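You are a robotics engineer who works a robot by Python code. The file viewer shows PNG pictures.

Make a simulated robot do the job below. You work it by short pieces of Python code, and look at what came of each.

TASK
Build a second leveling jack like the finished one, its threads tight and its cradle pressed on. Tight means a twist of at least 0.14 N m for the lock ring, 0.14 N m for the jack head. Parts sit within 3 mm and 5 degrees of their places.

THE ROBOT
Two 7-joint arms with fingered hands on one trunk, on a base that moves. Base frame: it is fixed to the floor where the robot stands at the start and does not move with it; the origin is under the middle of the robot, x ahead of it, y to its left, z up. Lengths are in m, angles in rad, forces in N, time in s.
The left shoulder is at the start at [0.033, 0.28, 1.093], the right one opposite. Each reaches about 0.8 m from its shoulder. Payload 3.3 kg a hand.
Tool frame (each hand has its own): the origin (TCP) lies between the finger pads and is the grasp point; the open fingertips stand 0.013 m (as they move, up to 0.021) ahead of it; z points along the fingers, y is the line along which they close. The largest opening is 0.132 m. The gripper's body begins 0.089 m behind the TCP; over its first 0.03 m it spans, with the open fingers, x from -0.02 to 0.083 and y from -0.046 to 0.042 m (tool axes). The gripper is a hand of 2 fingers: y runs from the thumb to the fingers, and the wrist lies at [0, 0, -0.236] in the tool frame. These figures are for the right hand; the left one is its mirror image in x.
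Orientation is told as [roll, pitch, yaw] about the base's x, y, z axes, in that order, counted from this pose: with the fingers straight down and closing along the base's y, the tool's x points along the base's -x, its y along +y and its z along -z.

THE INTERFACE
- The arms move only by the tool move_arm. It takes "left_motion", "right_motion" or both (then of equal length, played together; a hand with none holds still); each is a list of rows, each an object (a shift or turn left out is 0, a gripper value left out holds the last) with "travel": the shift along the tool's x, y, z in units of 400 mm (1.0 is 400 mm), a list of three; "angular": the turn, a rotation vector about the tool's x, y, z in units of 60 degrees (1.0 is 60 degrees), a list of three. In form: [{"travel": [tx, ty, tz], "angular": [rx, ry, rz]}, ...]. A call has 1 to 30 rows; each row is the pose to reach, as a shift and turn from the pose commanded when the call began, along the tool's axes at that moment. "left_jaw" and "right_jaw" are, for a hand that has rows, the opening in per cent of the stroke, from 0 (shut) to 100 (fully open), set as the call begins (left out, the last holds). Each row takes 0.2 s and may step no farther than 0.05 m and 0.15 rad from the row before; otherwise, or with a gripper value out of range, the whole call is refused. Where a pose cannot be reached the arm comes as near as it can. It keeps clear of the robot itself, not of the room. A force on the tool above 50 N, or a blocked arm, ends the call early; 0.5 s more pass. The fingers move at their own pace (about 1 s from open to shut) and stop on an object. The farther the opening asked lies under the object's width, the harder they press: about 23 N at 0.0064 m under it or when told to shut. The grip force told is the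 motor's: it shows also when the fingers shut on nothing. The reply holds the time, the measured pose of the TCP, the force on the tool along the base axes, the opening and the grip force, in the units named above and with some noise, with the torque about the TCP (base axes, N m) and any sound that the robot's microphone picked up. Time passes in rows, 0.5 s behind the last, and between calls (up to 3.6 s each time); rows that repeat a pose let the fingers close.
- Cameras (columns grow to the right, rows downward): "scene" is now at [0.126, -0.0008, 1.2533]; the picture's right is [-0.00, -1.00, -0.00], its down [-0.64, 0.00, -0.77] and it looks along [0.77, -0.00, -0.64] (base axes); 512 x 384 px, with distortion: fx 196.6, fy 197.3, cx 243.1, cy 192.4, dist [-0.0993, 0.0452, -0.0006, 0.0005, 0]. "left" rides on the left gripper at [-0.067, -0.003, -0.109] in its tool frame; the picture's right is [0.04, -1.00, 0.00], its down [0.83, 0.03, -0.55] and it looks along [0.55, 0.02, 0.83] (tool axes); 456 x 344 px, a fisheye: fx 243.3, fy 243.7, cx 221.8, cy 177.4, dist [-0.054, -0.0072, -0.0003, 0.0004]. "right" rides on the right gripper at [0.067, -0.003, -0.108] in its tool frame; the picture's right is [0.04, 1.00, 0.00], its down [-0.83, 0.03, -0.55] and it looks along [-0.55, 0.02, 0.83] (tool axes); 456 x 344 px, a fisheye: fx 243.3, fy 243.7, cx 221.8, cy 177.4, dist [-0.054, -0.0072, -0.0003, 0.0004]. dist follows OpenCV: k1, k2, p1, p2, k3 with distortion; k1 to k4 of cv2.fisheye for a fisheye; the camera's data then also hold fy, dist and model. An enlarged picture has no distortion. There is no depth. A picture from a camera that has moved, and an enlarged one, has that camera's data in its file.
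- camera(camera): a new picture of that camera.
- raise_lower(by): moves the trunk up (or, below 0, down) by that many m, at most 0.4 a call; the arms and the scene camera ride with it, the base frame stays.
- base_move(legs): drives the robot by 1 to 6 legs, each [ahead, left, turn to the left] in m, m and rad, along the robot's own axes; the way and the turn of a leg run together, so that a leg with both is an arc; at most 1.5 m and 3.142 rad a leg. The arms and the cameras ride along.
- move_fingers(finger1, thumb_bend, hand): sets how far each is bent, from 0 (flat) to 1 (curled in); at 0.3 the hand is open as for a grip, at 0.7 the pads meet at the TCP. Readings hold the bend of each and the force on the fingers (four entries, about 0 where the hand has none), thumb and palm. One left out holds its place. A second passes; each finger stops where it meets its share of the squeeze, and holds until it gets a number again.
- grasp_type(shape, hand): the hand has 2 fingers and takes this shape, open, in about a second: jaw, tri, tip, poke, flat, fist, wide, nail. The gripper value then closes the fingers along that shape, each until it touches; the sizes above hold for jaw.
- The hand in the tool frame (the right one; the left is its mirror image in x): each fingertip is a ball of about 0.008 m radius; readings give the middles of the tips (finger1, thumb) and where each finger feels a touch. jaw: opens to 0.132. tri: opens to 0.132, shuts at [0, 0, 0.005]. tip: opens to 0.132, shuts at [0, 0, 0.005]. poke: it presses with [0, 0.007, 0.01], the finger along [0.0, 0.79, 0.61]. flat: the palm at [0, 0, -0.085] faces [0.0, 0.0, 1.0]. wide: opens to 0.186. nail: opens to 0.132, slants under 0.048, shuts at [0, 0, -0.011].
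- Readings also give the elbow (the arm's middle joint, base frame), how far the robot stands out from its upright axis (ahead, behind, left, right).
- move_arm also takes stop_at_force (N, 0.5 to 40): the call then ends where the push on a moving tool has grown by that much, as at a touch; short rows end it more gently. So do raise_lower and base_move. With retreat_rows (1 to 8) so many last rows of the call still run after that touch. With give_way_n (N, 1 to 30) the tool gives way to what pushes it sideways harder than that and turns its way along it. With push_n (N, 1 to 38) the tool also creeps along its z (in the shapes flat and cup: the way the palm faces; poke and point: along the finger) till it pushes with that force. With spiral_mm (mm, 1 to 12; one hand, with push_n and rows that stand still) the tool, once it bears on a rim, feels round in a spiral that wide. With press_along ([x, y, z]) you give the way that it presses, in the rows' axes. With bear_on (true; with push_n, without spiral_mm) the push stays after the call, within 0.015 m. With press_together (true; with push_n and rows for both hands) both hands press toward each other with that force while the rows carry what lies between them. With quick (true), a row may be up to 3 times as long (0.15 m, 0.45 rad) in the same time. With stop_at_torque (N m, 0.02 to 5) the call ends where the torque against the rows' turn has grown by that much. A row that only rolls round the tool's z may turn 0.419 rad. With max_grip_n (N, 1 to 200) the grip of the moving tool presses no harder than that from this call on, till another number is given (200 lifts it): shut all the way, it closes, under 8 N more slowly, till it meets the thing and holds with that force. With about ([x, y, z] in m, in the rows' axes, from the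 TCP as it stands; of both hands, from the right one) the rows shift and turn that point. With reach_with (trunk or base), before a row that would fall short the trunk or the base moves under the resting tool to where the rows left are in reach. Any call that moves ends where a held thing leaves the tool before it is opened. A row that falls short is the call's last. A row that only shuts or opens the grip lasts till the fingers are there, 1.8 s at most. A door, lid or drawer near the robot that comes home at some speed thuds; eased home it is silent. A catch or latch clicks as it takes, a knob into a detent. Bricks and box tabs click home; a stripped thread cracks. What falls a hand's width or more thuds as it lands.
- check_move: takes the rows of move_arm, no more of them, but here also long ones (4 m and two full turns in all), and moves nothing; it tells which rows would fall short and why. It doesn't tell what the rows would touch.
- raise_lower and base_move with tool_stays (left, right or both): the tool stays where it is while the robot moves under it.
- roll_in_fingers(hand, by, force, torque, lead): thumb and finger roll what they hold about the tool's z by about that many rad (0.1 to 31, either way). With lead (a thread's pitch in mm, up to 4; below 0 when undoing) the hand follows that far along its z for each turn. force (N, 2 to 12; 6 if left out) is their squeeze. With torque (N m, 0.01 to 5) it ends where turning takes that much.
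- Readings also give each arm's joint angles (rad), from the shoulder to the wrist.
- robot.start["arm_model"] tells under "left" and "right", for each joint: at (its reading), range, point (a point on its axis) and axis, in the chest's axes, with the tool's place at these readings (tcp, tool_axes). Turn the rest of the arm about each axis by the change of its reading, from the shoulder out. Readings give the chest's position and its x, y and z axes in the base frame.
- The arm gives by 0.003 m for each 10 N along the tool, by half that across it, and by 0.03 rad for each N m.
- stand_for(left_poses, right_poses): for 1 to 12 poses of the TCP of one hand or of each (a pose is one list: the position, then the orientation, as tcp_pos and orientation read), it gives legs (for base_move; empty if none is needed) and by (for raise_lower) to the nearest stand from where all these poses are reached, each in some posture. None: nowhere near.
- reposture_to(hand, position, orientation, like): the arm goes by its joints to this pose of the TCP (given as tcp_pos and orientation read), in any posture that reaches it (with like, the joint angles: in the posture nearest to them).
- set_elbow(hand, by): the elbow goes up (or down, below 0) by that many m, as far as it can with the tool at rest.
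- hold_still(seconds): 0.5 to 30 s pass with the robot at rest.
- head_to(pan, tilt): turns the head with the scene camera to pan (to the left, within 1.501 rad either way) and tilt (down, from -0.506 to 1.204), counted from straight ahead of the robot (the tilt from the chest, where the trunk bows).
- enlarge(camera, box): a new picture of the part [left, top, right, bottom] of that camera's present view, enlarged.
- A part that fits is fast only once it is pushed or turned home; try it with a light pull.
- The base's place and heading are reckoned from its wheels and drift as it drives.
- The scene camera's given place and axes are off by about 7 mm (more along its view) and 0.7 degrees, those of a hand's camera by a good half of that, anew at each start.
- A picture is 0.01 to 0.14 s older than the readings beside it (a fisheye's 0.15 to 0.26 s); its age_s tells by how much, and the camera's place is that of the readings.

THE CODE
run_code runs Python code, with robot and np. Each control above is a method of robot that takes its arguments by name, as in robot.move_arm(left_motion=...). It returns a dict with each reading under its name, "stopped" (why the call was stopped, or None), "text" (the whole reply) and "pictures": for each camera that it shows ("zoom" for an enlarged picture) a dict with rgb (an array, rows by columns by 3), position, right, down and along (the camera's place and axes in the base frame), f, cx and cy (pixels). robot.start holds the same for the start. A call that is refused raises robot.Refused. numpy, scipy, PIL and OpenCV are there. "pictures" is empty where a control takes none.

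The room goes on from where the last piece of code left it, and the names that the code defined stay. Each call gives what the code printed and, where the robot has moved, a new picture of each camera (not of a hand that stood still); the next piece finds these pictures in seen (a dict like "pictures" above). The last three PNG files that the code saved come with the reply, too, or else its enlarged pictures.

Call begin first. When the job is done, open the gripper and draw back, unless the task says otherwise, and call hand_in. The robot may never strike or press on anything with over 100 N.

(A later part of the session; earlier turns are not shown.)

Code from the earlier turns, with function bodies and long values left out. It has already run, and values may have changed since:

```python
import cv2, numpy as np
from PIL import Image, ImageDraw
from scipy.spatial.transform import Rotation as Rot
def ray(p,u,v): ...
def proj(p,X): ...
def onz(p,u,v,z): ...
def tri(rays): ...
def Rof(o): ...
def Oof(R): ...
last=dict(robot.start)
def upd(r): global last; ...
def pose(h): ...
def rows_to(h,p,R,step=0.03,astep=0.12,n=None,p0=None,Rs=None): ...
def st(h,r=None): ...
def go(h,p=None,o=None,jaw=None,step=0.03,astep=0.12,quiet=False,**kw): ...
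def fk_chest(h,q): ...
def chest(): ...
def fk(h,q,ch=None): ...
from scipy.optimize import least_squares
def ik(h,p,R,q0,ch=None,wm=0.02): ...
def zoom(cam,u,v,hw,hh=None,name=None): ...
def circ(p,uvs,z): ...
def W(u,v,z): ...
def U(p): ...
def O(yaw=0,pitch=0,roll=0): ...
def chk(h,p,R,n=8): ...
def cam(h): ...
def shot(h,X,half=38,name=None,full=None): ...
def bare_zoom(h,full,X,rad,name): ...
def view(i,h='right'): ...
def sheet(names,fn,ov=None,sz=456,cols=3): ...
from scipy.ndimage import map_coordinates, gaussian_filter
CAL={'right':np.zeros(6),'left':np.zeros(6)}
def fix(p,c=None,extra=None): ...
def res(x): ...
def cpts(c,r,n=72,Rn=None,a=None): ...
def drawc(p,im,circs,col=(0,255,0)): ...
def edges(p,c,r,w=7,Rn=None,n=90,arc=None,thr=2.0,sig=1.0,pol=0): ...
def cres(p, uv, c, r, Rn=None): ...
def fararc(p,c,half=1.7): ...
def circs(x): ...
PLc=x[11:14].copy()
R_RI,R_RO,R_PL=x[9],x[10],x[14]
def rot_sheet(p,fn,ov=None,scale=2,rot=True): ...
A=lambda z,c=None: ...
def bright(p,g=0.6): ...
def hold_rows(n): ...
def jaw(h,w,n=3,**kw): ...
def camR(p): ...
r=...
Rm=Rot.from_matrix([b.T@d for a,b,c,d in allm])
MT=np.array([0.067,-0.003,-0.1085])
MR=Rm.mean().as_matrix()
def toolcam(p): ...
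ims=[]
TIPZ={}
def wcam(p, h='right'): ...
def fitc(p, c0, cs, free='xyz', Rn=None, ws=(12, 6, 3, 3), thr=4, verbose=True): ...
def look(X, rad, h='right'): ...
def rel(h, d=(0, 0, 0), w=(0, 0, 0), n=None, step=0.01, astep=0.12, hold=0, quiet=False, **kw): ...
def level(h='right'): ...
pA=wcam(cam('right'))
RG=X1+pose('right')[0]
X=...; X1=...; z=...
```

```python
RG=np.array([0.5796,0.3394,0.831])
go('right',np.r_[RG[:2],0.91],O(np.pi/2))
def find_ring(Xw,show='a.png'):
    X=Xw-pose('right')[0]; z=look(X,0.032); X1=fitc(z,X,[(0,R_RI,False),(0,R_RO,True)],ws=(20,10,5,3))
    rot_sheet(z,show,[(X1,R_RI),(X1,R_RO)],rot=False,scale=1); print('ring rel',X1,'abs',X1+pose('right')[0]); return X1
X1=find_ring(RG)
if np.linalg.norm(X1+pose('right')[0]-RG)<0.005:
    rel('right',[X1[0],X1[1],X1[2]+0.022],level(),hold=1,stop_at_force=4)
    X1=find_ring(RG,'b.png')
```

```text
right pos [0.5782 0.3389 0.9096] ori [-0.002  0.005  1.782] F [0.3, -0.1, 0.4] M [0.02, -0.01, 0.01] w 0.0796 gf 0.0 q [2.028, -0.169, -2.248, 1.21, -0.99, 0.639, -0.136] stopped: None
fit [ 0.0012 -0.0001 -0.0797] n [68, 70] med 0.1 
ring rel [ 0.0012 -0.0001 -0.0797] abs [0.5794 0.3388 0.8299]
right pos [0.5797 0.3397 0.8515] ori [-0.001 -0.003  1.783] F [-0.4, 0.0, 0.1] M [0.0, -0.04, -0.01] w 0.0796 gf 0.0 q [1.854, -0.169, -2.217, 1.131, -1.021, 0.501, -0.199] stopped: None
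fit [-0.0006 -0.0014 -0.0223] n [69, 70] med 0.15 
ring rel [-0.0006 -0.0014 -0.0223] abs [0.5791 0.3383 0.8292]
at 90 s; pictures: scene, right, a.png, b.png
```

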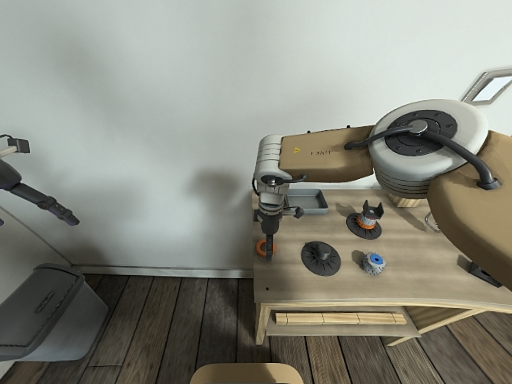

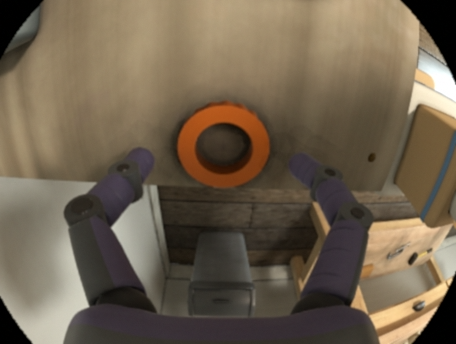

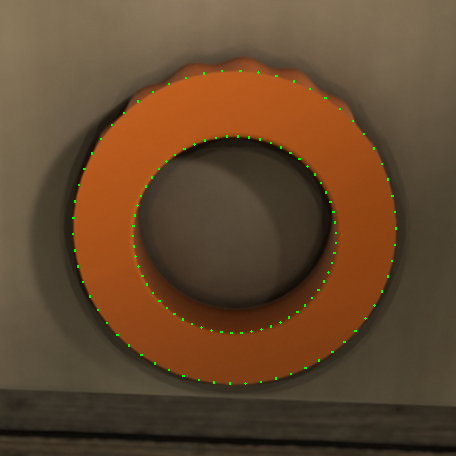

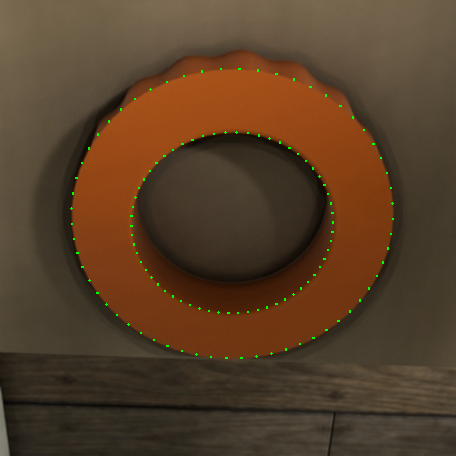

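```python
rel('right',[-0.0006,-0.0008,-0.014],hold=1,stop_at_force=3)
r=rel('right',[0,0,-0.011],n=11,stop_at_force=2.0); print(r['right_finger forces'],r['right_fingertips'])
X1=find_ring(RG); print(pose('right')[1].T@X1)
```

```text
right pos [0.5799 0.3398 0.8374] ori [ 0.001 -0.003  1.783] F [0.8, 0.2, 0.6] M [0.03, 0.03, 0.05] w 0.0796 gf 0.0 q [1.82, -0.173, -2.229, 1.117, -1.005, 0.482, -0.201] stopped: None
right pos [0.5806 0.3387 0.8351] ori [ 0.001 -0.003  1.783] F [0.4, -0.8, 1.1] M [0.0, 0.05, 0.03] w 0.08 gf 0.2 q [1.813, -0.173, -2.232, 1.115, -1.004, 0.478, -0.202] stopped: stopped in row 5 (right hand): the force on the tool changed by as much as was asked; the commanded pose now lies on the row's line, as far along as the tool got
[1.1, 0.0, 0.0, 0.0, 0.1, 0.1] [[-0.0005, 0.047, 0.0048], [0.0006, -0.0485, 0.0047]]
fit [ 0.     -0.0002 -0.0042] n [69, 69] med 0.12 
ring rel [ 0.     -0.0002 -0.0042] abs [0.5806 0.3385 0.8309]
[0.0002 0.     0.0042]
at 93 s; pictures: scene, right, a.png
```

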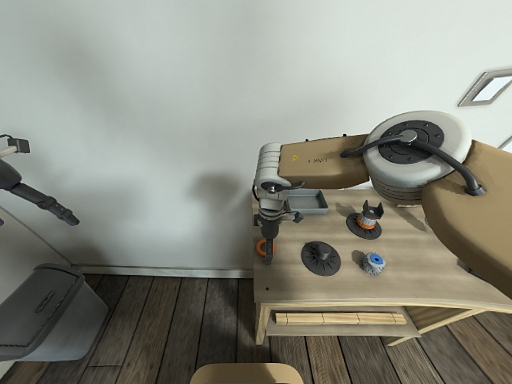

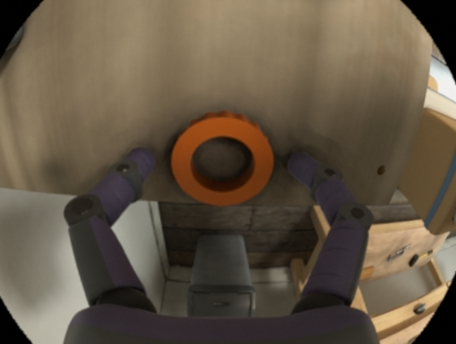

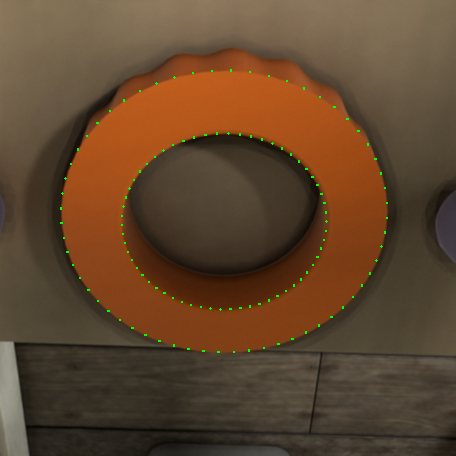

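```python
rel('right',[0,0,0.0007],n=2)
jaw('right',0.064,4)
r=jaw('right',0.0,8,max_grip_n=6)
r=jaw('right',0.0,4,max_grip_n=16)
X1=find_ring(RG)
rel('right',[0,0,0.02],n=5,hold=1)
def held_ring(show='b.png',X=np.array([0,0,-0.004])):
    z=look(X,0.032); c,Rn=fitc(z,X,[(0,R_RI,False),(0,R_RO,True)],free='xyzt',ws=(25,12,6,3,3))
    rot_sheet(z,show,[(c,R_RI,Rn),(c,R_RO,Rn)],rot=False,scale=1); Rc=pose('right')[1]
    print('in tool: c',Rc.T@c,'n',Rc.T@Rn[:,2]); return c,Rn
c,Rn=held_ring()
```

```text
right pos [0.5797 0.3394 0.8352] ori [ 0.001 -0.003  1.783] F [0.2, -0.5, -0.3] M [0.01, 0.01, 0.03] w 0.0812 gf 0.1 q [1.787, -0.162, -2.173, 1.089, -1.066, 0.442, -0.25] stopped: None
right w 0.0633 gf 0.1 tips [[0.0005, 0.0389, 0.0051], [0.0008, -0.0407, 0.0048]] ff [0.1, 0.1, 0.0, 0.1, 0.1, 0.0] F [0.1, -1.0, -0.4] None
right w 0.052 gf 6.0 tips [[-0.0002, 0.0341, 0.0054], [0.0007, -0.0357, 0.0049]] ff [5.5, 0.1, 0.0, 0.0, 5.4, 0.1] F [-0.1, -0.2, 0.2] None
right w 0.0505 gf 15.3 tips [[0.0006, 0.0331, 0.0049], [-0.0008, -0.034, 0.0042]] ff [15.0, 0.1, 0.1, 0.0, 15.1, 0.0] F [0.8, 0.0, 0.6] None
fit [ 0.0003 -0.0007 -0.0044] n [69, 54] med 0.12 
ring rel [ 0.0003 -0.0007 -0.0044] abs [0.5798 0.3388 0.8305]
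right pos [0.5791 0.3393 0.8559] ori [-0.001 -0.003  1.783] F [-0.4, 0.2, 0.0] M [0.0, 0.01, -0.03] w 0.0505 gf 16.4 q [1.833, -0.152, -2.15, 1.117, -1.094, 0.463, -0.244] stopped: None
fit [ 0.0003 -0.0006 -0.0048] n [63, 56] med 0.17 ('normal', array([ 0.0002, -0.006 ,  1.    ]))
in tool: c [ 0.0006 -0.0002  0.0048] n [ 0.0029  0.0001 -1.    ]
at 100 s; pictures: scene, right, a.png, b.png
```

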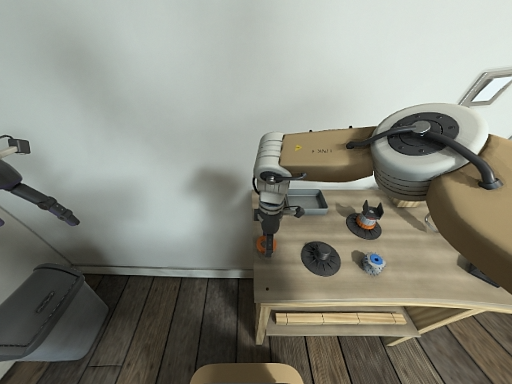

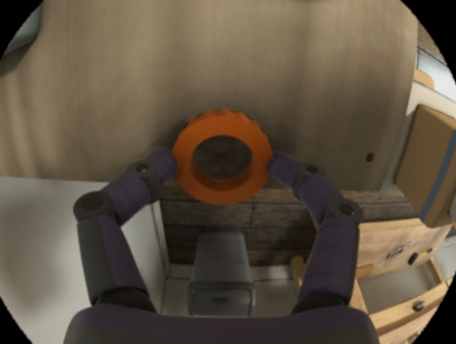

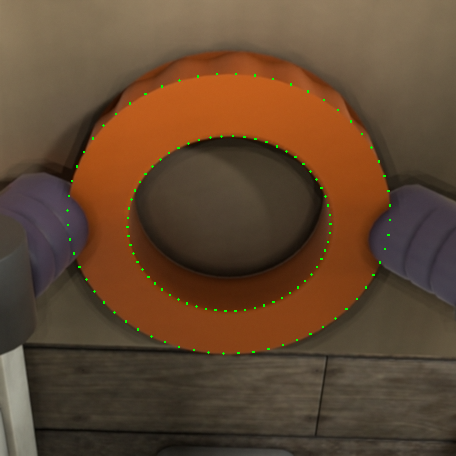

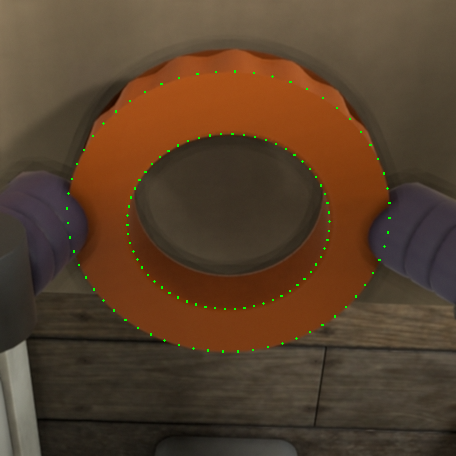

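```python
RC=pose('right')[1].T@c
rel('right',[0,0,0.06],step=0.02)
go('right',np.r_[PLc[:2],0.91],O(np.pi/2),step=0.02)
def find_plate(Xw,show=None,free='xyz'):
    X=Xw-pose('right')[0]; z=look(X,0.062)
    a,b=fararc(z,X,1.9)
    X1=fitc(z,X,[(0,R_PL,(a+np.pi,b+np.pi),1),(0,R_PL,(a,b),1)],ws=(8,5,3,2),free=free,thr=6)
    im=drawc(z,Image.fromarray(bright(z)['rgb']),[(X1,R_PL),(X1+[0,0,0.0454],0.016)])
    print('plate rel',X1,'abs',X1+pose('right')[0]); return X1,{'rgb':np.array(im)}
ims=[]
for yaw in [np.pi/2,2.7,3.8]:
    go('right',np.r_[PLc[:2],0.90],O(yaw))
    X1,im=find_plate(PLc); ims.append(im)
sheet(ims,'a.png')
c,Rn=held_ring()
```

```text
right pos [0.5802 0.3392 0.9161] ori [-0.003 -0.005  1.783] F [0.4, -0.1, 0.3] M [0.0, 0.0, 0.0] w 0.0505 gf 15.8 q [1.962, -0.14, -2.101, 1.136, -1.175, 0.559, -0.265] stopped: None
right pos [0.5813 0.1758 0.9092] ori [0.004 0.006 1.781] F [1.2, -0.1, 0.8] M [0.0, 0.02, -0.01] w 0.0505 gf 15.8 q [2.042, 0.407, -2.115, 1.705, -1.164, 0.351, -0.302] stopped: None
right pos [0.5814 0.1769 0.9001] ori [-0.002 -0.004  1.781] F [1.0, -0.1, 0.0] M [0.03, -0.02, 0.03] w 0.0505 gf 15.9 q [2.021, 0.414, -2.119, 1.707, -1.147, 0.325, -0.302] stopped: None
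fit [ 0.0004  0.0004 -0.0814] n [53, 34] med 0.3 
plate rel [ 0.0004  0.0004 -0.0814] abs [0.5818 0.1773 0.8187]
right pos [0.5841 0.1745 0.9008] ori [0.005 0.    2.907] F [0.0, 0.2, -0.1] M [0.0, 0.05, -0.03] w 0.0505 gf 15.8 q [2.058, 0.384, -2.201, 1.709, -1.077, 0.356, -1.407] stopped: None
fit [-0.0012  0.0015 -0.08  ] n [37, 26] med 0.38 
plate rel [-0.0012  0.0015 -0.08  ] abs [0.5829 0.176  0.8208]
right pos [0.5804 0.1752 0.9001] ori [ 0.004  0.006 -2.276] F [0.5, 0.1, -0.6] M [-0.02, -0.03, -0.03] w 0.0504 gf 15.9 q [2.082, 0.384, -2.231, 1.737, -1.038, 0.353, -2.482] stopped: None
fit [ 0.0015  0.0017 -0.0815] n [49, 20] med 0.7 
plate rel [ 0.0015  0.0017 -0.0815] abs [0.5819 0.1769 0.8186]
fit [ 0.0003  0.0006 -0.0048] n [60, 57] med 0.12 ('normal', array([-0.0077, -0.0005,  1.    ]))
in tool: c [ 0.0006 -0.0002  0.0048] n [ 0.0007 -0.0015 -1.    ]
at 109 s; pictures: scene, right, a.png, b.png
```

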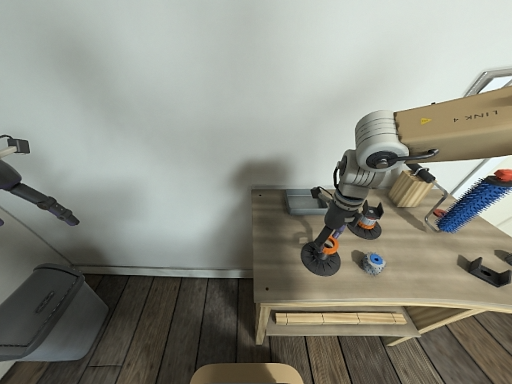

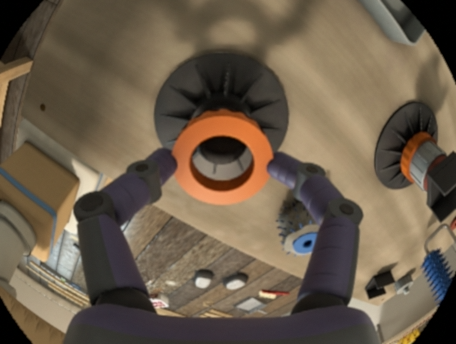

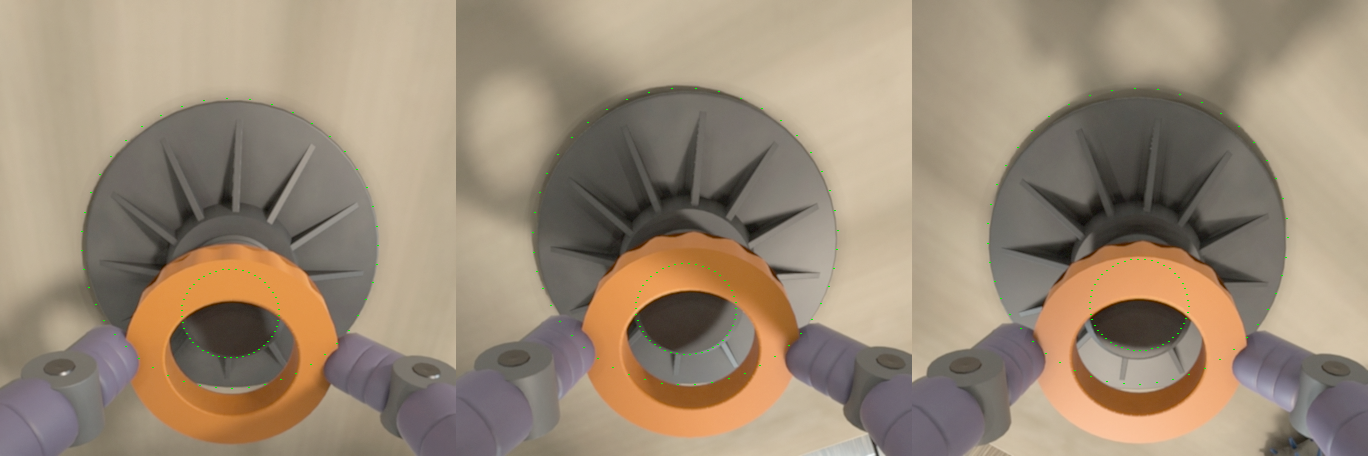

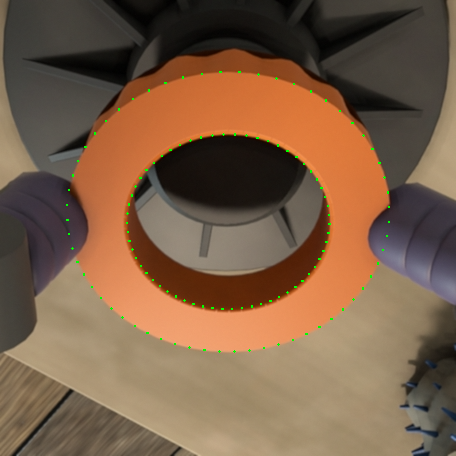

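```python
rel('right',[0.0010,0.0005,-0.012],level(),n=4,hold=1,stop_at_force=3)
def stud_view(fn='a.png'):
    z=look(np.array([0,0,-0.02]),0.036); pc,Rc=pose('right')
    X=np.r_[PLc[:2],0.866]-pc
    rot_sheet(bright(z),fn,[(X,0.016),(X-[0,0,0.003],0.018),(Rc@RC-[0,0,0.012],R_RI)],rot=False,scale=2); return z,X
z,X=stud_view(); print(X)
zs=shot('scene',pose('right')[0]-[0,0,0.02],36,full=robot.camera(camera='scene')['pictures']['scene']);Image.fromarray(bright(zs)['rgb']).resize((1024,768),Image.BICUBIC).save('b.png')
```

```text
right pos [0.5821 0.177  0.8877] ori [-0.001 -0.004 -2.276] F [-0.3, -0.7, -0.2] M [0.02, -0.01, 0.03] w 0.0504 gf 16.4 q [2.047, 0.37, -2.239, 1.71, -1.025, 0.344, -2.491] stopped: None
[ 0.0001 -0.0014 -0.0217]
at 110 s; pictures: scene, right, a.png, b.png
```

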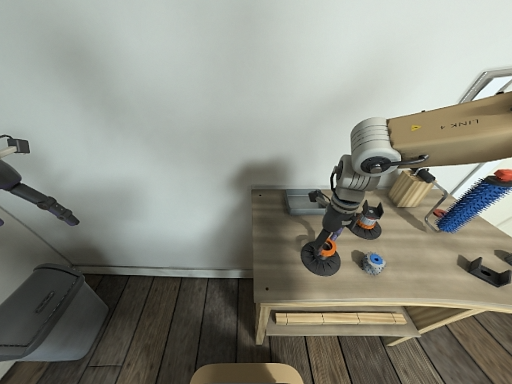

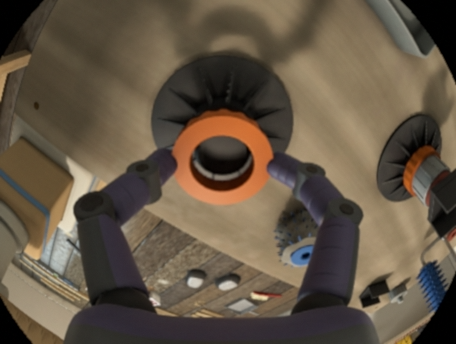

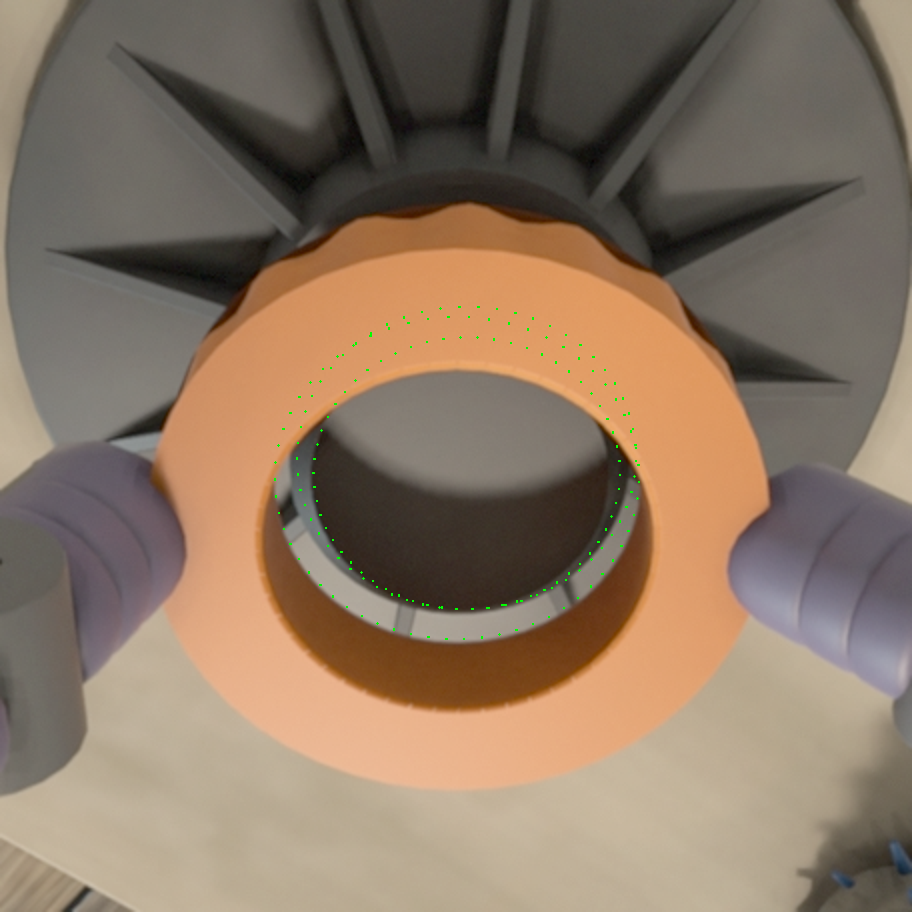

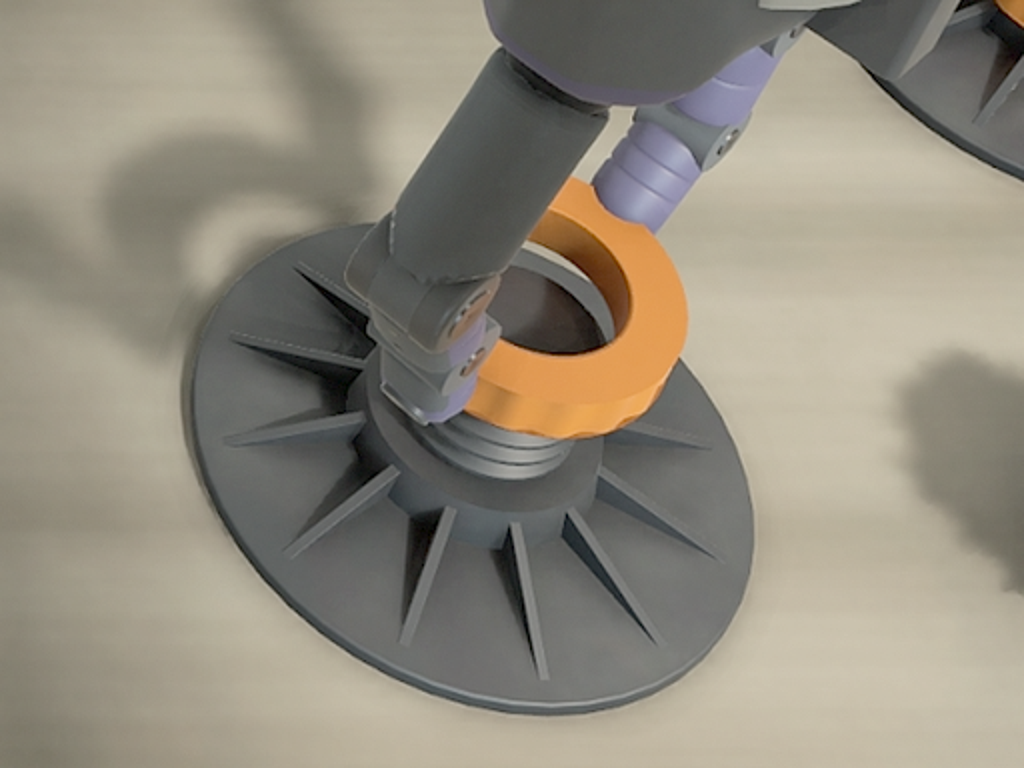

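```python
def turn(h,ang,dz=0.0,step=0.2,hold=0,quiet=False,**kw):
    # ang about tool z (positive = clockwise from above); dz along tool z
    N=max(1,int(np.ceil(abs(ang)/step)))
    rows=[{'travel':[0,0,dz*i/N/0.4],'angular':[0,0,ang*i/N/(np.pi/3)]} for i in range(1,N+1)]
    rows+=[rows[-1]]*hold
    r=upd(robot.move_arm(**{h+'_motion':rows},**kw))
    if not quiet: st(h)
    return r
def stud_fit(fn):
    z=look(np.array([0,0,-0.02]),0.036); pc,Rc=pose('right')
    X=np.r_[PLc[:2],0.8635]-pc
    X1=fitc(z,X,[(0,0.0178,fararc(z,X,1.45),1)],free='xy',ws=(8,5,3))
    rot_sheet(bright(z),fn,[(X1,0.0178)],rot=False,scale=1); print('stud in tool',Rc.T@X1,'rel',X1,'abs',X1+pc); return X1
Xa=stud_fit('a.png')
turn('right',np.pi/2,hold=1); Xb=stud_fit('b.png')
turn('right',np.pi/2,hold=1); Xc=stud_fit('c.png')
```

```text
fit [-0.0008 -0.0013 -0.0242] n [65] med 0.23 
stud in tool [-0.0014  0.0002  0.0242] rel [-0.0008 -0.0013 -0.0242] abs [0.5813 0.1757 0.8635]
right pos [0.5819 0.1754 0.8868] ori [ 0.005 -0.009  2.438] F [0.8, -0.7, 0.8] M [0.0, 0.0, -0.02] w 0.0504 gf 15.6 q [1.911, 0.443, -1.993, 1.669, -1.255, 0.255, -1.011] stopped: None
fit [ 0.0008 -0.0001 -0.0233] n [44] med 0.18 
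stud in tool [ 0.0008 -0.0006  0.0233] rel [ 0.0008 -0.0001 -0.0233] abs [0.5827 0.1753 0.8635]
right pos [0.5829 0.1774 0.8868] ori [0.006 0.003 0.868] F [0.7, 0.0, -0.1] M [0.0, 0.0, -0.01] w 0.0504 gf 16.0 q [1.902, 0.442, -1.981, 1.665, -1.265, 0.246, 0.56] stopped: None
fit [-0.0012 -0.0012 -0.0233] n [10] med 0.09 
stud in tool [0.0017 0.     0.0233] rel [-0.0012 -0.0012 -0.0233] abs [0.5817 0.1762 0.8635]
at 115 s; pictures: scene, right, a.png, b.png, c.png
```

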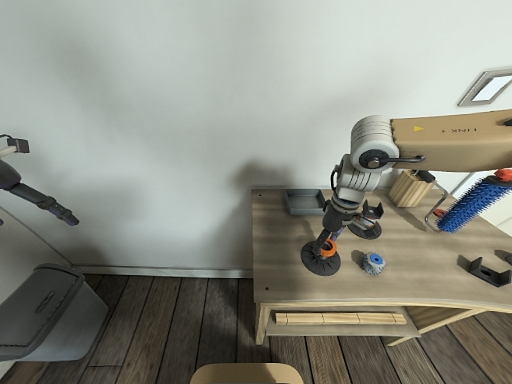

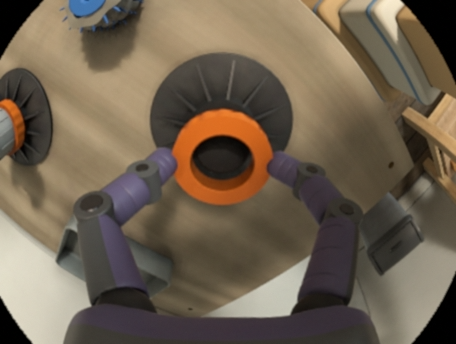

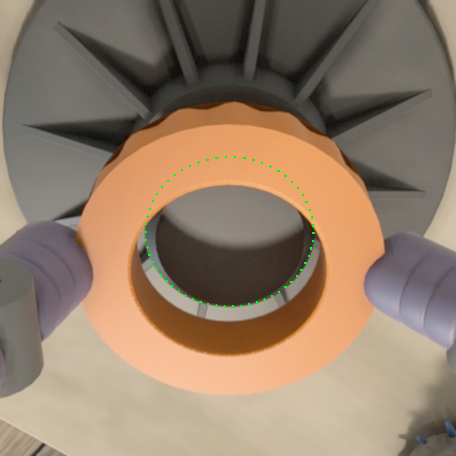

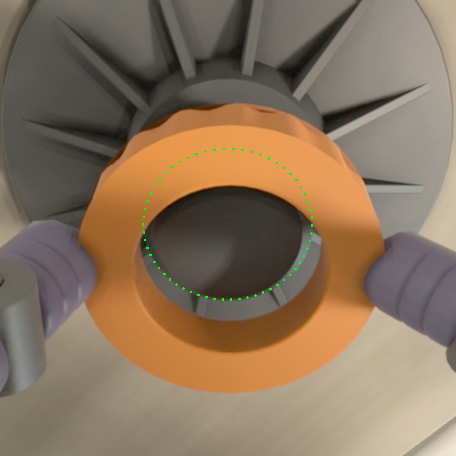

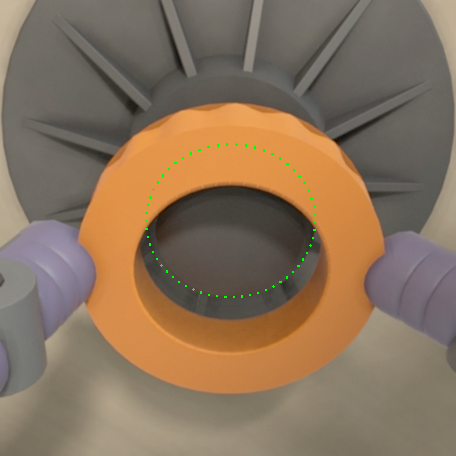

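```python
AX=np.array([0.5820,0.1757])
turn('right',-np.pi,hold=1); rel('right',w=level(),n=2,hold=1)
for k in range(3):
    X1=stud_fit('a.png'); e=X1-pose('right')[1]@RC; print('err',e[:2])
    if np.linalg.norm(e[:2])<0.0006: break
    rel('right',[e[0],e[1],0],n=2,hold=1)
r=rel('right',[0,0,-0.012],n=12,stop_at_force=2.5)
upd(robot.hold_still(seconds=1)); print(last['right_mean force'],last['right_finger forces'])
c,Rn=held_ring()
```

```text
right pos [0.5833 0.175  0.8878] ori [-0.007 -0.001 -2.272] F [-0.4, -0.1, -0.6] M [-0.01, 0.01, 0.0] w 0.0504 gf 16.1 q [2.054, 0.372, -2.253, 1.712, -1.007, 0.351, -2.494] stopped: None
right pos [0.5816 0.1761 0.886 ] ori [ 0.005  0.001 -2.273] F [0.5, -0.5, 0.3] M [0.01, -0.02, 0.0] w 0.0504 gf 16.6 q [2.056, 0.367, -2.251, 1.724, -1.011, 0.337, -2.478] stopped: None
fit [ 0.      0.0006 -0.0225] n [65] med 0.11 
stud in tool [ 0.0005 -0.0005  0.0225] rel [ 0.      0.0006 -0.0225] abs [0.5816 0.1767 0.8635]
err [-0.0003  0.0001]
right pos [0.5827 0.1761 0.8811] ori [ 0.004  0.001 -2.273] F [-0.2, 0.8, 1.8] M [0.01, 0.01, 0.0] w 0.0505 gf 15.2 q [2.044, 0.365, -2.255, 1.716, -1.007, 0.33, -2.482] stopped: stopped in row 8 (right hand): the force on the tool changed by as much as was asked; the commanded pose now lies on the row's line, as far along as the tool got
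[0.58, 0.13, 0.89] [16.0, 0.1, 0.0, 0.0, 15.8, 0.0]
fit [ 0.0004  0.0005 -0.0047] n [64, 58] med 0.11 ('normal', array([-0.0009,  0.0028,  1.    ]))
in tool: c [ 0.0006 -0.      0.0047] n [ 0.0026  0.0025 -1.    ]
at 122 s; pictures: scene, right, a.png, b.png
```

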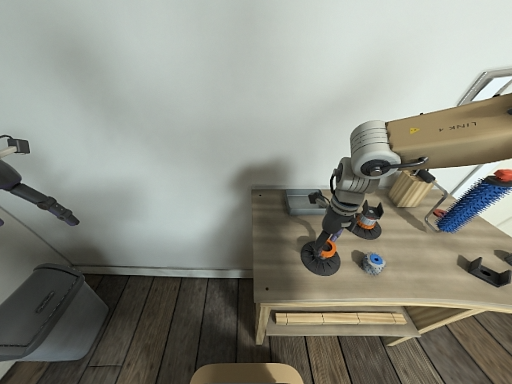

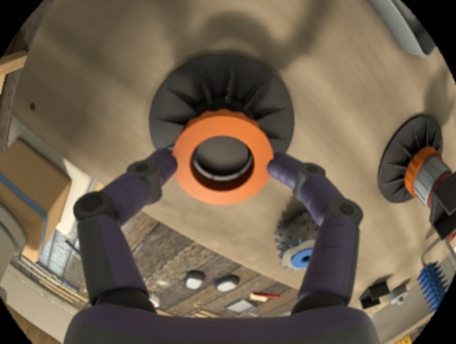

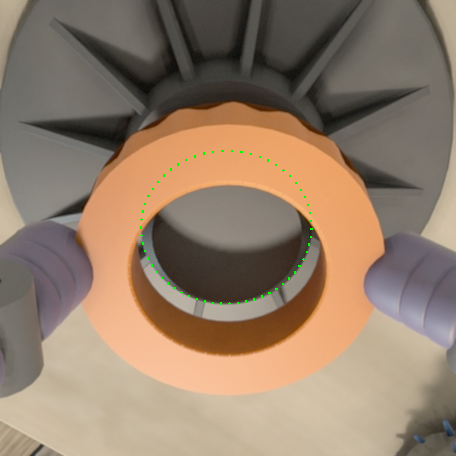

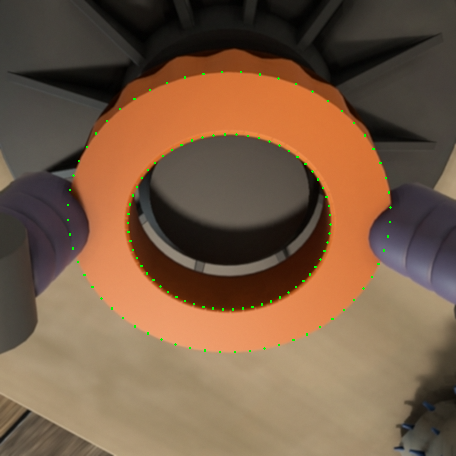

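```python
def plate_scene(c0=None):
    global PS
    full=robot.camera(camera='scene')['pictures']['scene']
    c0=PS if c0 is None else c0
    z=shot('scene',c0+[0,0,0.01],36,full=full)
    c=fitc(z,c0,[(0,R_PL,False,1)],free='xy',ws=(10,5,3),thr=8,verbose=False); PS=c
    g=z['rgb'].astype(float).mean(2); a=np.linspace(0,2*np.pi,720,endpoint=False); acc=0
    for r_,h_ in [(0.040,0.0075),(0.044,0.006),(0.048,0.004)]:
        uv=proj(z,cpts(c+[0,0,h_],r_,a=a)); v=map_coordinates(g,[uv[:,1],uv[:,0]],order=1)
        v=np.abs(v-gaussian_filter(v,6,mode='wrap')); v=np.minimum(v,8); acc+=(v*np.exp(12j*a)).sum()
    print('plate(scene)',c[:2],'rib phase deg',np.degrees(np.angle(acc)/12).round(1)); return z
full=robot.camera(camera='scene')['pictures']['scene']; PS=onz(full,321,259,0.8206)
z=plate_scene(); z=plate_scene()
for k in range(3):
    r=turn('right',0.7,step=0.15,push_n=4,stop_at_torque=0.1); z=plate_scene()
    if r['stopped']: break
print(r['text'][-1500:])
Image.fromarray(bright(z)['rgb']).resize((1024,768),Image.BICUBIC).save('a.png')
c,Rn=held_ring()
```

```text
plate(scene) [0.5969 0.175 ] rib phase deg 12.0
plate(scene) [0.5971 0.175 ] rib phase deg 12.1
right pos [0.5823 0.1767 0.8811] ori [ 0.001 -0.002 -2.978] F [0.2, -0.6, 2.3] M [0.01, -0.02, 0.0] w 0.0505 gf 16.4 q [1.979, 0.398, -2.142, 1.691, -1.117, 0.295, -1.822] stopped: None
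plate(scene) [0.597  0.1756] rib phase deg 8.8
right pos [0.5807 0.1764 0.8796] ori [0.004 0.001 2.612] F [1.4, 0.8, 3.1] M [-0.01, -0.04, 0.06] w 0.0505 gf 16.0 q [1.916, 0.426, -2.035, 1.677, -1.215, 0.244, -1.161] stopped: None
plate(scene) [0.5968 0.1755] rib phase deg 8.5
right pos [0.5814 0.1768 0.8808] ori [0.001 0.004 1.909] F [-0.2, 0.6, 2.8] M [-0.01, 0.03, 0.01] w 0.0505 gf 16.4 q [1.854, 0.445, -1.93, 1.656, -1.306, 0.201, -0.492] stopped: None
plate(scene) [0.5964 0.1754] rib phase deg 8.6
clock: 126.8
left_tcp_pos: [0.3839, 0.7933, 1.0587]
left_orientation: [-0.001, -0.005, 0.221]
left_contact_force: [-0.3, -0.3, -0.1]
left_moment: [0.01, -0.02, -0.02]
left_gripper_width: 0.1319
left_gripper_force: 0.0
left_shape: jaw
left_bend: [0.3, 0.3]
left_finger forces: [0.0, 0.0, 0.0, 0.0, 0.0, 0.0]
left_fingertips: [[0.0001, 0.0743, 0.0051], [0.0002, -0.0749, 0.0055]]
left_joint angles: [2.67, 0.806, -2.457, 1.735, -1.47, 0.642, -2.498]
left_elbow: [0.1666, 0.8029, 1.3526]
right_tcp_pos: [0.5814, 0.1768, 0.8808]
right_orientation: [0.001, 0.004, 1.909]
right_contact_force: [-0.2, 0.6, 2.8]
right_moment: [-0.01, 0.03, 0.01]
right_gripper_width: 0.0505
right_gripper_force: 16.4
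right_shape: jaw
right_bend: [0.55, 0.54]
right_finger forces: [15.9, 0.0, 0.1, 0.0, 15.8, 0.0]
right_fingertips: [[0.0006, 0.0331, 0.0049], [0.0005, -0.0329, 0.0035]]
right_touch: [[-0.0001, 0.0287, 0.005], [-0.0004, -0.0277, 0.0042]]
right_joint angles: [1.854, 0.445, -1.93, 1.656, -1.306, 0.201, -0.492]
right_elbow: [0.4979, -0.0021, 1.2347]
right joints allow a turn about the tool's z of: [3.491, -2.618]
trunk travel left (down, up): [-0.457, 0.304]
robot x, y, heading: [0.1233, 0.3042, 0.226]
stands out: [0.488, 0.299, 0.556, 0.45]
chest position: [0.1363, 0.3054, 1.1736]
chest axes: [[0.975, 0.2196, -0.0347], [-0.2197, 0.9756, -0.001], [0.0337, 0.0086, 0.9994]]
head pan, tilt: [-0.002, 0.693]
fit [ 0.0001 -0.0007 -0.0042] n [70, 59] med 0.18 ('normal', array([-0.0039,  0.0013,  1.    ]))
in tool: c [0.0007 0.0001 0.0042] n [ 0.0014  0.0043 -1.    ]
at 127 s; pictures: scene, right, a.png, b.png
```

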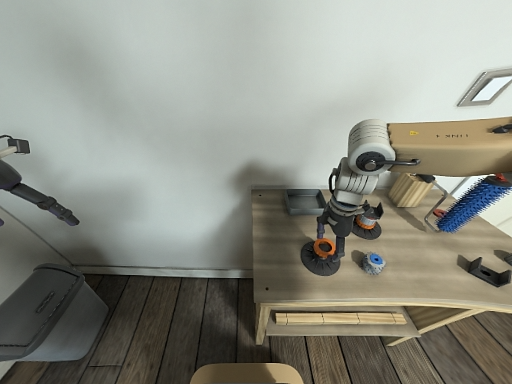

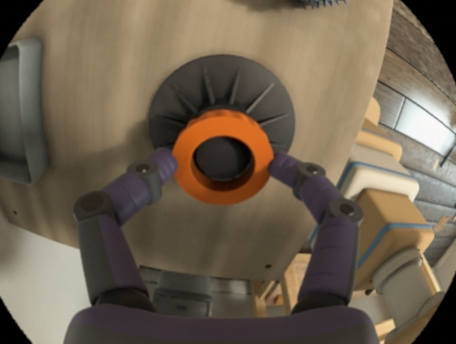

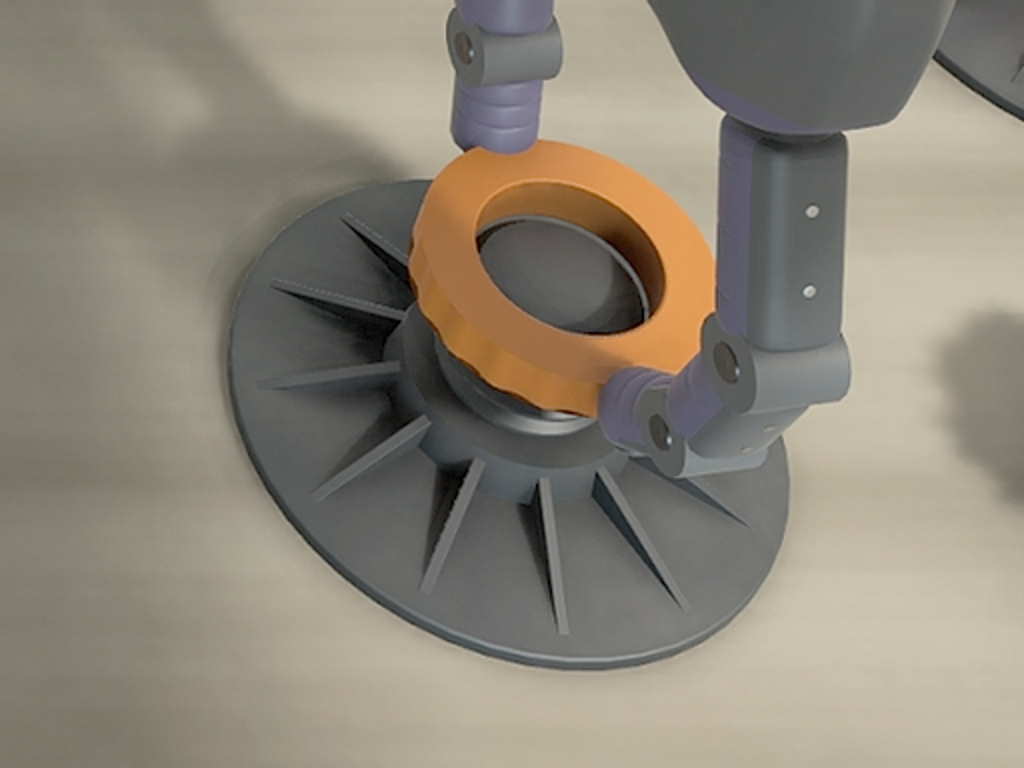

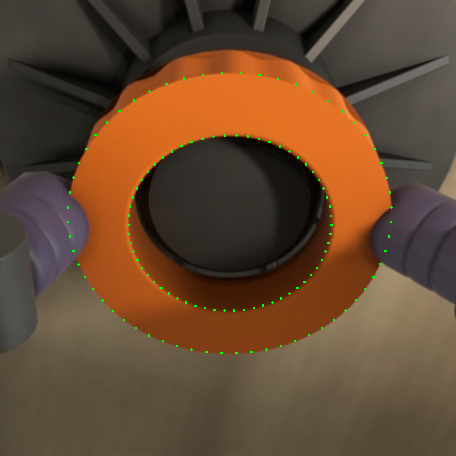

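```python
RZ=0.0555
def ring_scene(z):
    global RZ
    c=fitc(z,PS+[0,0,RZ],[(0,R_RI,False),(0,R_RO,True)],free='z',ws=(14,8,4,3),thr=6,verbose=False); RZ=c[2]-PS[2]
    print('   ring top over plate rim',round(RZ*1000,2)); return drawc(z,Image.fromarray(bright(z)['rgb']),[(c,R_RI),(c,R_RO)])
ims=[{'rgb':np.array(ring_scene(z))}]
for k in range(4):
    r=turn('right',0.78,step=0.15,push_n=4,stop_at_torque=0.1); z=plate_scene(); ims.append({'rgb':np.array(ring_scene(z))})
    if r['stopped']: break
sheet(ims,'a.png')
c,Rn=held_ring()
```

```text
ring top over plate rim 56.29
right pos [0.582  0.1749 0.88  ] ori [0.    0.003 1.129] F [1.1, 1.0, 2.8] M [0.0, 0.04, 0.03] w 0.0505 gf 15.7 q [1.785, 0.463, -1.822, 1.632, -1.396, 0.152, 0.257] stopped: None
plate(scene) [0.5967 0.1748] rib phase deg 7.3
   ring top over plate rim 55.26
right pos [0.5815 0.1765 0.8789] ori [-0.001  0.001  0.346] F [-0.4, -0.3, 3.5] M [0.03, 0.03, 0.05] w 0.0505 gf 15.8 q [1.723, 0.475, -1.719, 1.616, -1.473, 0.101, 1.014] stopped: None
plate(scene) [0.5964 0.1747] rib phase deg 6.1
   ring top over plate rim 54.41
right pos [0.5816 0.1767 0.8784] ori [-0.002 -0.004 -0.433] F [-1.2, 0.2, 0.3] M [0.08, -0.04, 0.04] w 0.0505 gf 16.4 q [1.714, 0.475, -1.705, 1.614, -1.484, 0.091, 1.792] stopped: None
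plate(scene) [0.5967 0.1752] rib phase deg 5.7
   ring top over plate rim 53.68
right pos [0.5816 0.1757 0.8785] ori [-0.002 -0.006 -1.206] F [0.6, 0.3, 2.4] M [0.02, -0.01, 0.06] w 0.0505 gf 15.9 q [1.714, 0.471, -1.707, 1.611, -1.484, 0.091, 2.566] stopped: None
plate(scene) [0.5969 0.1752] rib phase deg 3.9
   ring top over plate rim 53.22
fit [-0.0001  0.0005 -0.0042] n [69, 60] med 0.1 ('normal', array([-0.0003,  0.0011,  1.    ]))
in tool: c [0.0005 0.0001 0.0042] n [-0.0048 -0.0019 -1.    ]
at 133 s; pictures: scene, right, a.png, b.png
```

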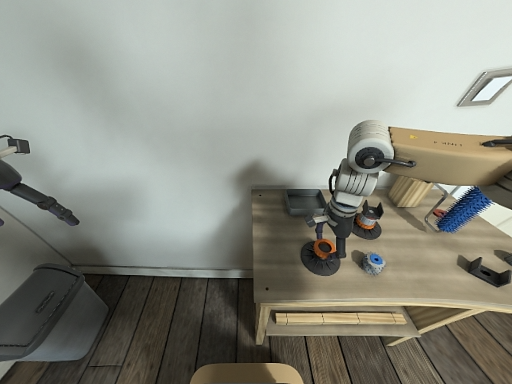

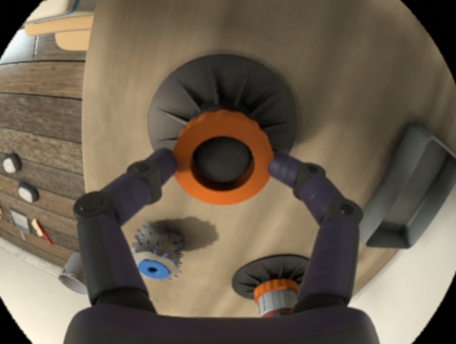

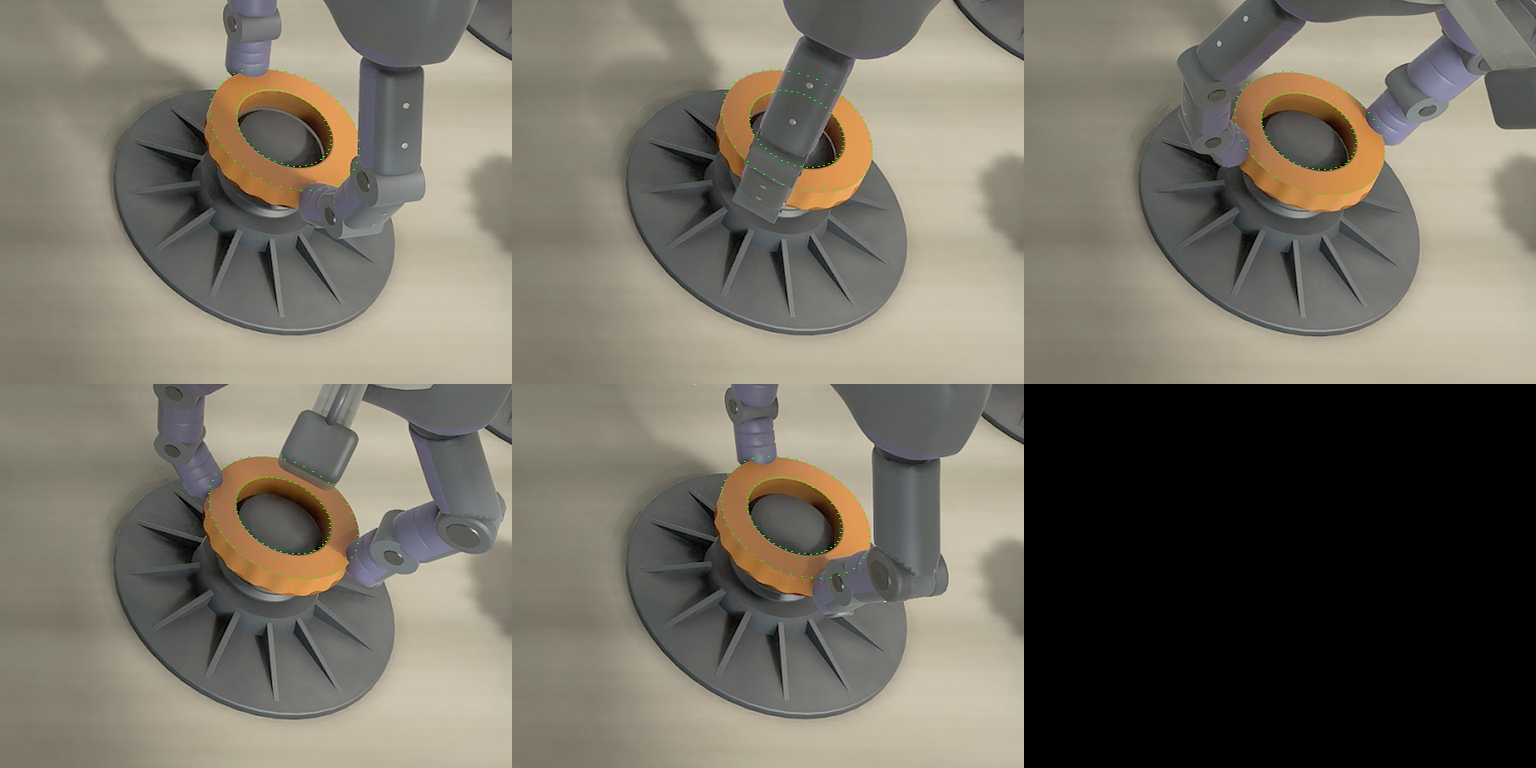

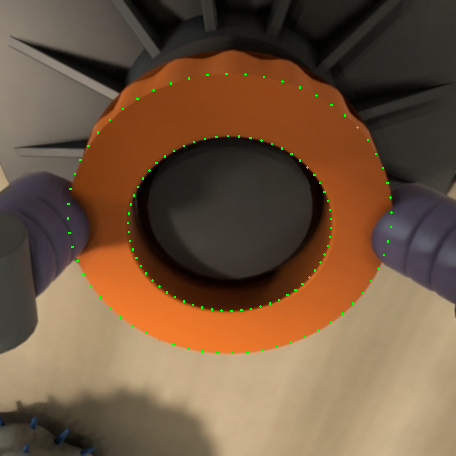

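```python
AZ=np.radians(-40); EL=np.radians(40)
RL=O(AZ,-(np.pi/2-EL))@Rot.from_euler('z',np.pi).as_matrix()
dirh=W(np.cos(AZ),np.sin(AZ),0)
def hold_pose(r_=0.050,z=0.834): return np.r_[AX,z]-dirh*r_-RL[:,2]*0.005
print(RL, Oof(RL), 'camera z',(hold_pose()+RL@np.array([-0.067,0,-0.109])))
pre=hold_pose(0.13,0.93)
print(ik('left',hold_pose(),RL,[0.86,-0.24,-1.37,1.43,-0.41,-1.09,-0.32]))
mid=W(0.50,0.45,1.0)
chk('left',mid,O(1.6),12)
go('left',mid,O(1.6),jaw=12)
chk('left',pre,RL,12)
```

```text
[[ 0.5674 -0.4699  0.6762]
 [-0.302  -0.8827 -0.3599]
 [ 0.766   0.     -0.6428]] [0.     0.8727 2.6525] camera z [0.4228 0.2605 0.856 ]
(array([ 0.8004, -0.1907, -1.448 ,  1.4869, -0.1745, -1.1553, -0.4456]), np.float64(1.297323498571205e-05), np.float64(3.571814973509008e-05), array([0.3016, 0.5452, 0.9744]))
every row is in reach
left pos [0.395  0.545  1.0042] ori [ 0.001 -0.004  1.811] F [-0.3, 0.0, -0.3] M [-0.02, 0.04, 0.0] w 0.0151 gf 0.0 q [2.349, 0.398, -1.944, 2.138, -1.148, 0.541, 0.175] stopped: None
left hand would fall short: row 11, 12 (row 11: the arm would meet the robot's body; short by 0.009 m and 0.035 rad; another posture of the arm reaches the last pose; with reach_with the robot looks for a place from which the rows are in reach)
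at 137 s; pictures: scene, left
```

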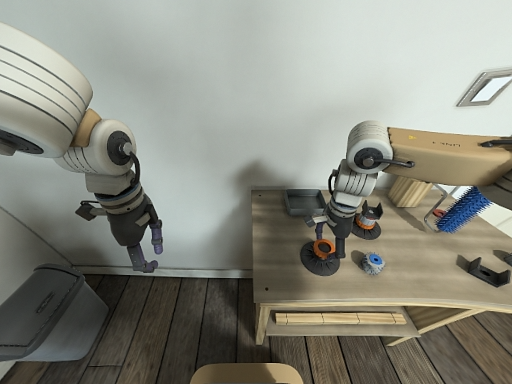

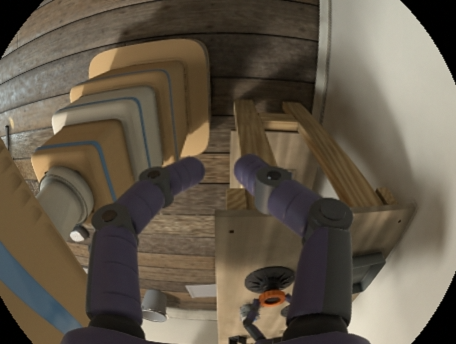

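```python
def set_hold(az,el):
    global AZ,EL,RL,dirh
    AZ=np.radians(az);EL=np.radians(el)
    RL=O(AZ,-(np.pi/2-EL))@Rot.from_euler('z',np.pi).as_matrix(); dirh=W(np.cos(AZ),np.sin(AZ),0)
for az,el in [(-50,42),(-60,45),(-70,46)]:
    set_hold(az,el); print(az,el,U(hold_pose()+RL@np.array([-0.083,0,-0.089])))
    rows=rows_to('left',hold_pose(0.13,0.93),RL,n=10)+rows_to('left',hold_pose(),RL,n=1)
    print(robot.check_move(left_motion=rows)['text'].split('\n')[0])
```

```text
-50 42 [0.493  0.1855 0.8352]
every row is in reach
-60 45 [0.5182 0.2028 0.8418]
every row is in reach
-70 46 [0.5459 0.2156 0.844 ]
every row is in reach
at 137 s; pictures: scene
```

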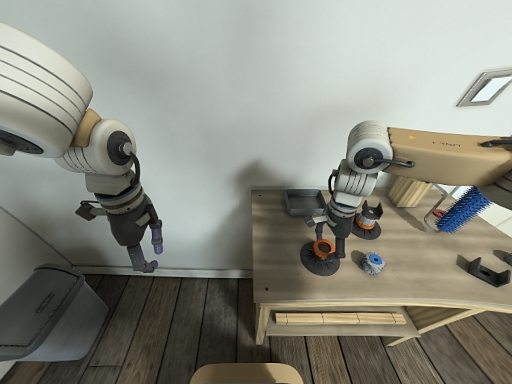

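```python
set_hold(-52,44)
go('left',hold_pose(0.13,0.93),RL)
go('left',hold_pose(0.062,0.856),RL,step=0.015,stop_at_force=4)
print(last['left_elbow'],last['right_elbow'])
full=robot.camera(camera='scene')['pictures']['scene']
zs=shot('scene',PS+[-0.03,0.04,0.05],75,full=full);Image.fromarray(bright(zs)['rgb']).resize((1024,768),Image.BICUBIC).save('a.png')
p=cam('right'); Image.fromarray(p['rgb']).resize((912,688),Image.BICUBIC).save('b.png')
```

```text
left pos [0.4792 0.2595 0.9327] ori [0.005 0.809 2.447] F [-0.2, -0.3, 0.3] M [-0.02, -0.02, 0.01] w 0.0152 gf 0.0 q [1.864, -0.152, -1.881, 2.016, -0.827, -0.667, 1.127] stopped: None
left pos [0.5303 0.2173 0.8589] ori [-0.005  0.797  2.437] F [0.2, -0.4, -0.3] M [0.0, 0.0, -0.04] w 0.0152 gf 0.0 q [1.574, -0.255, -1.984, 1.569, -0.59, -0.621, 0.705] stopped: None
[0.382, 0.5481, 1.1629] [0.5032, -0.0093, 1.2024]
at 144 s; pictures: scene, left, a.png, b.png
```

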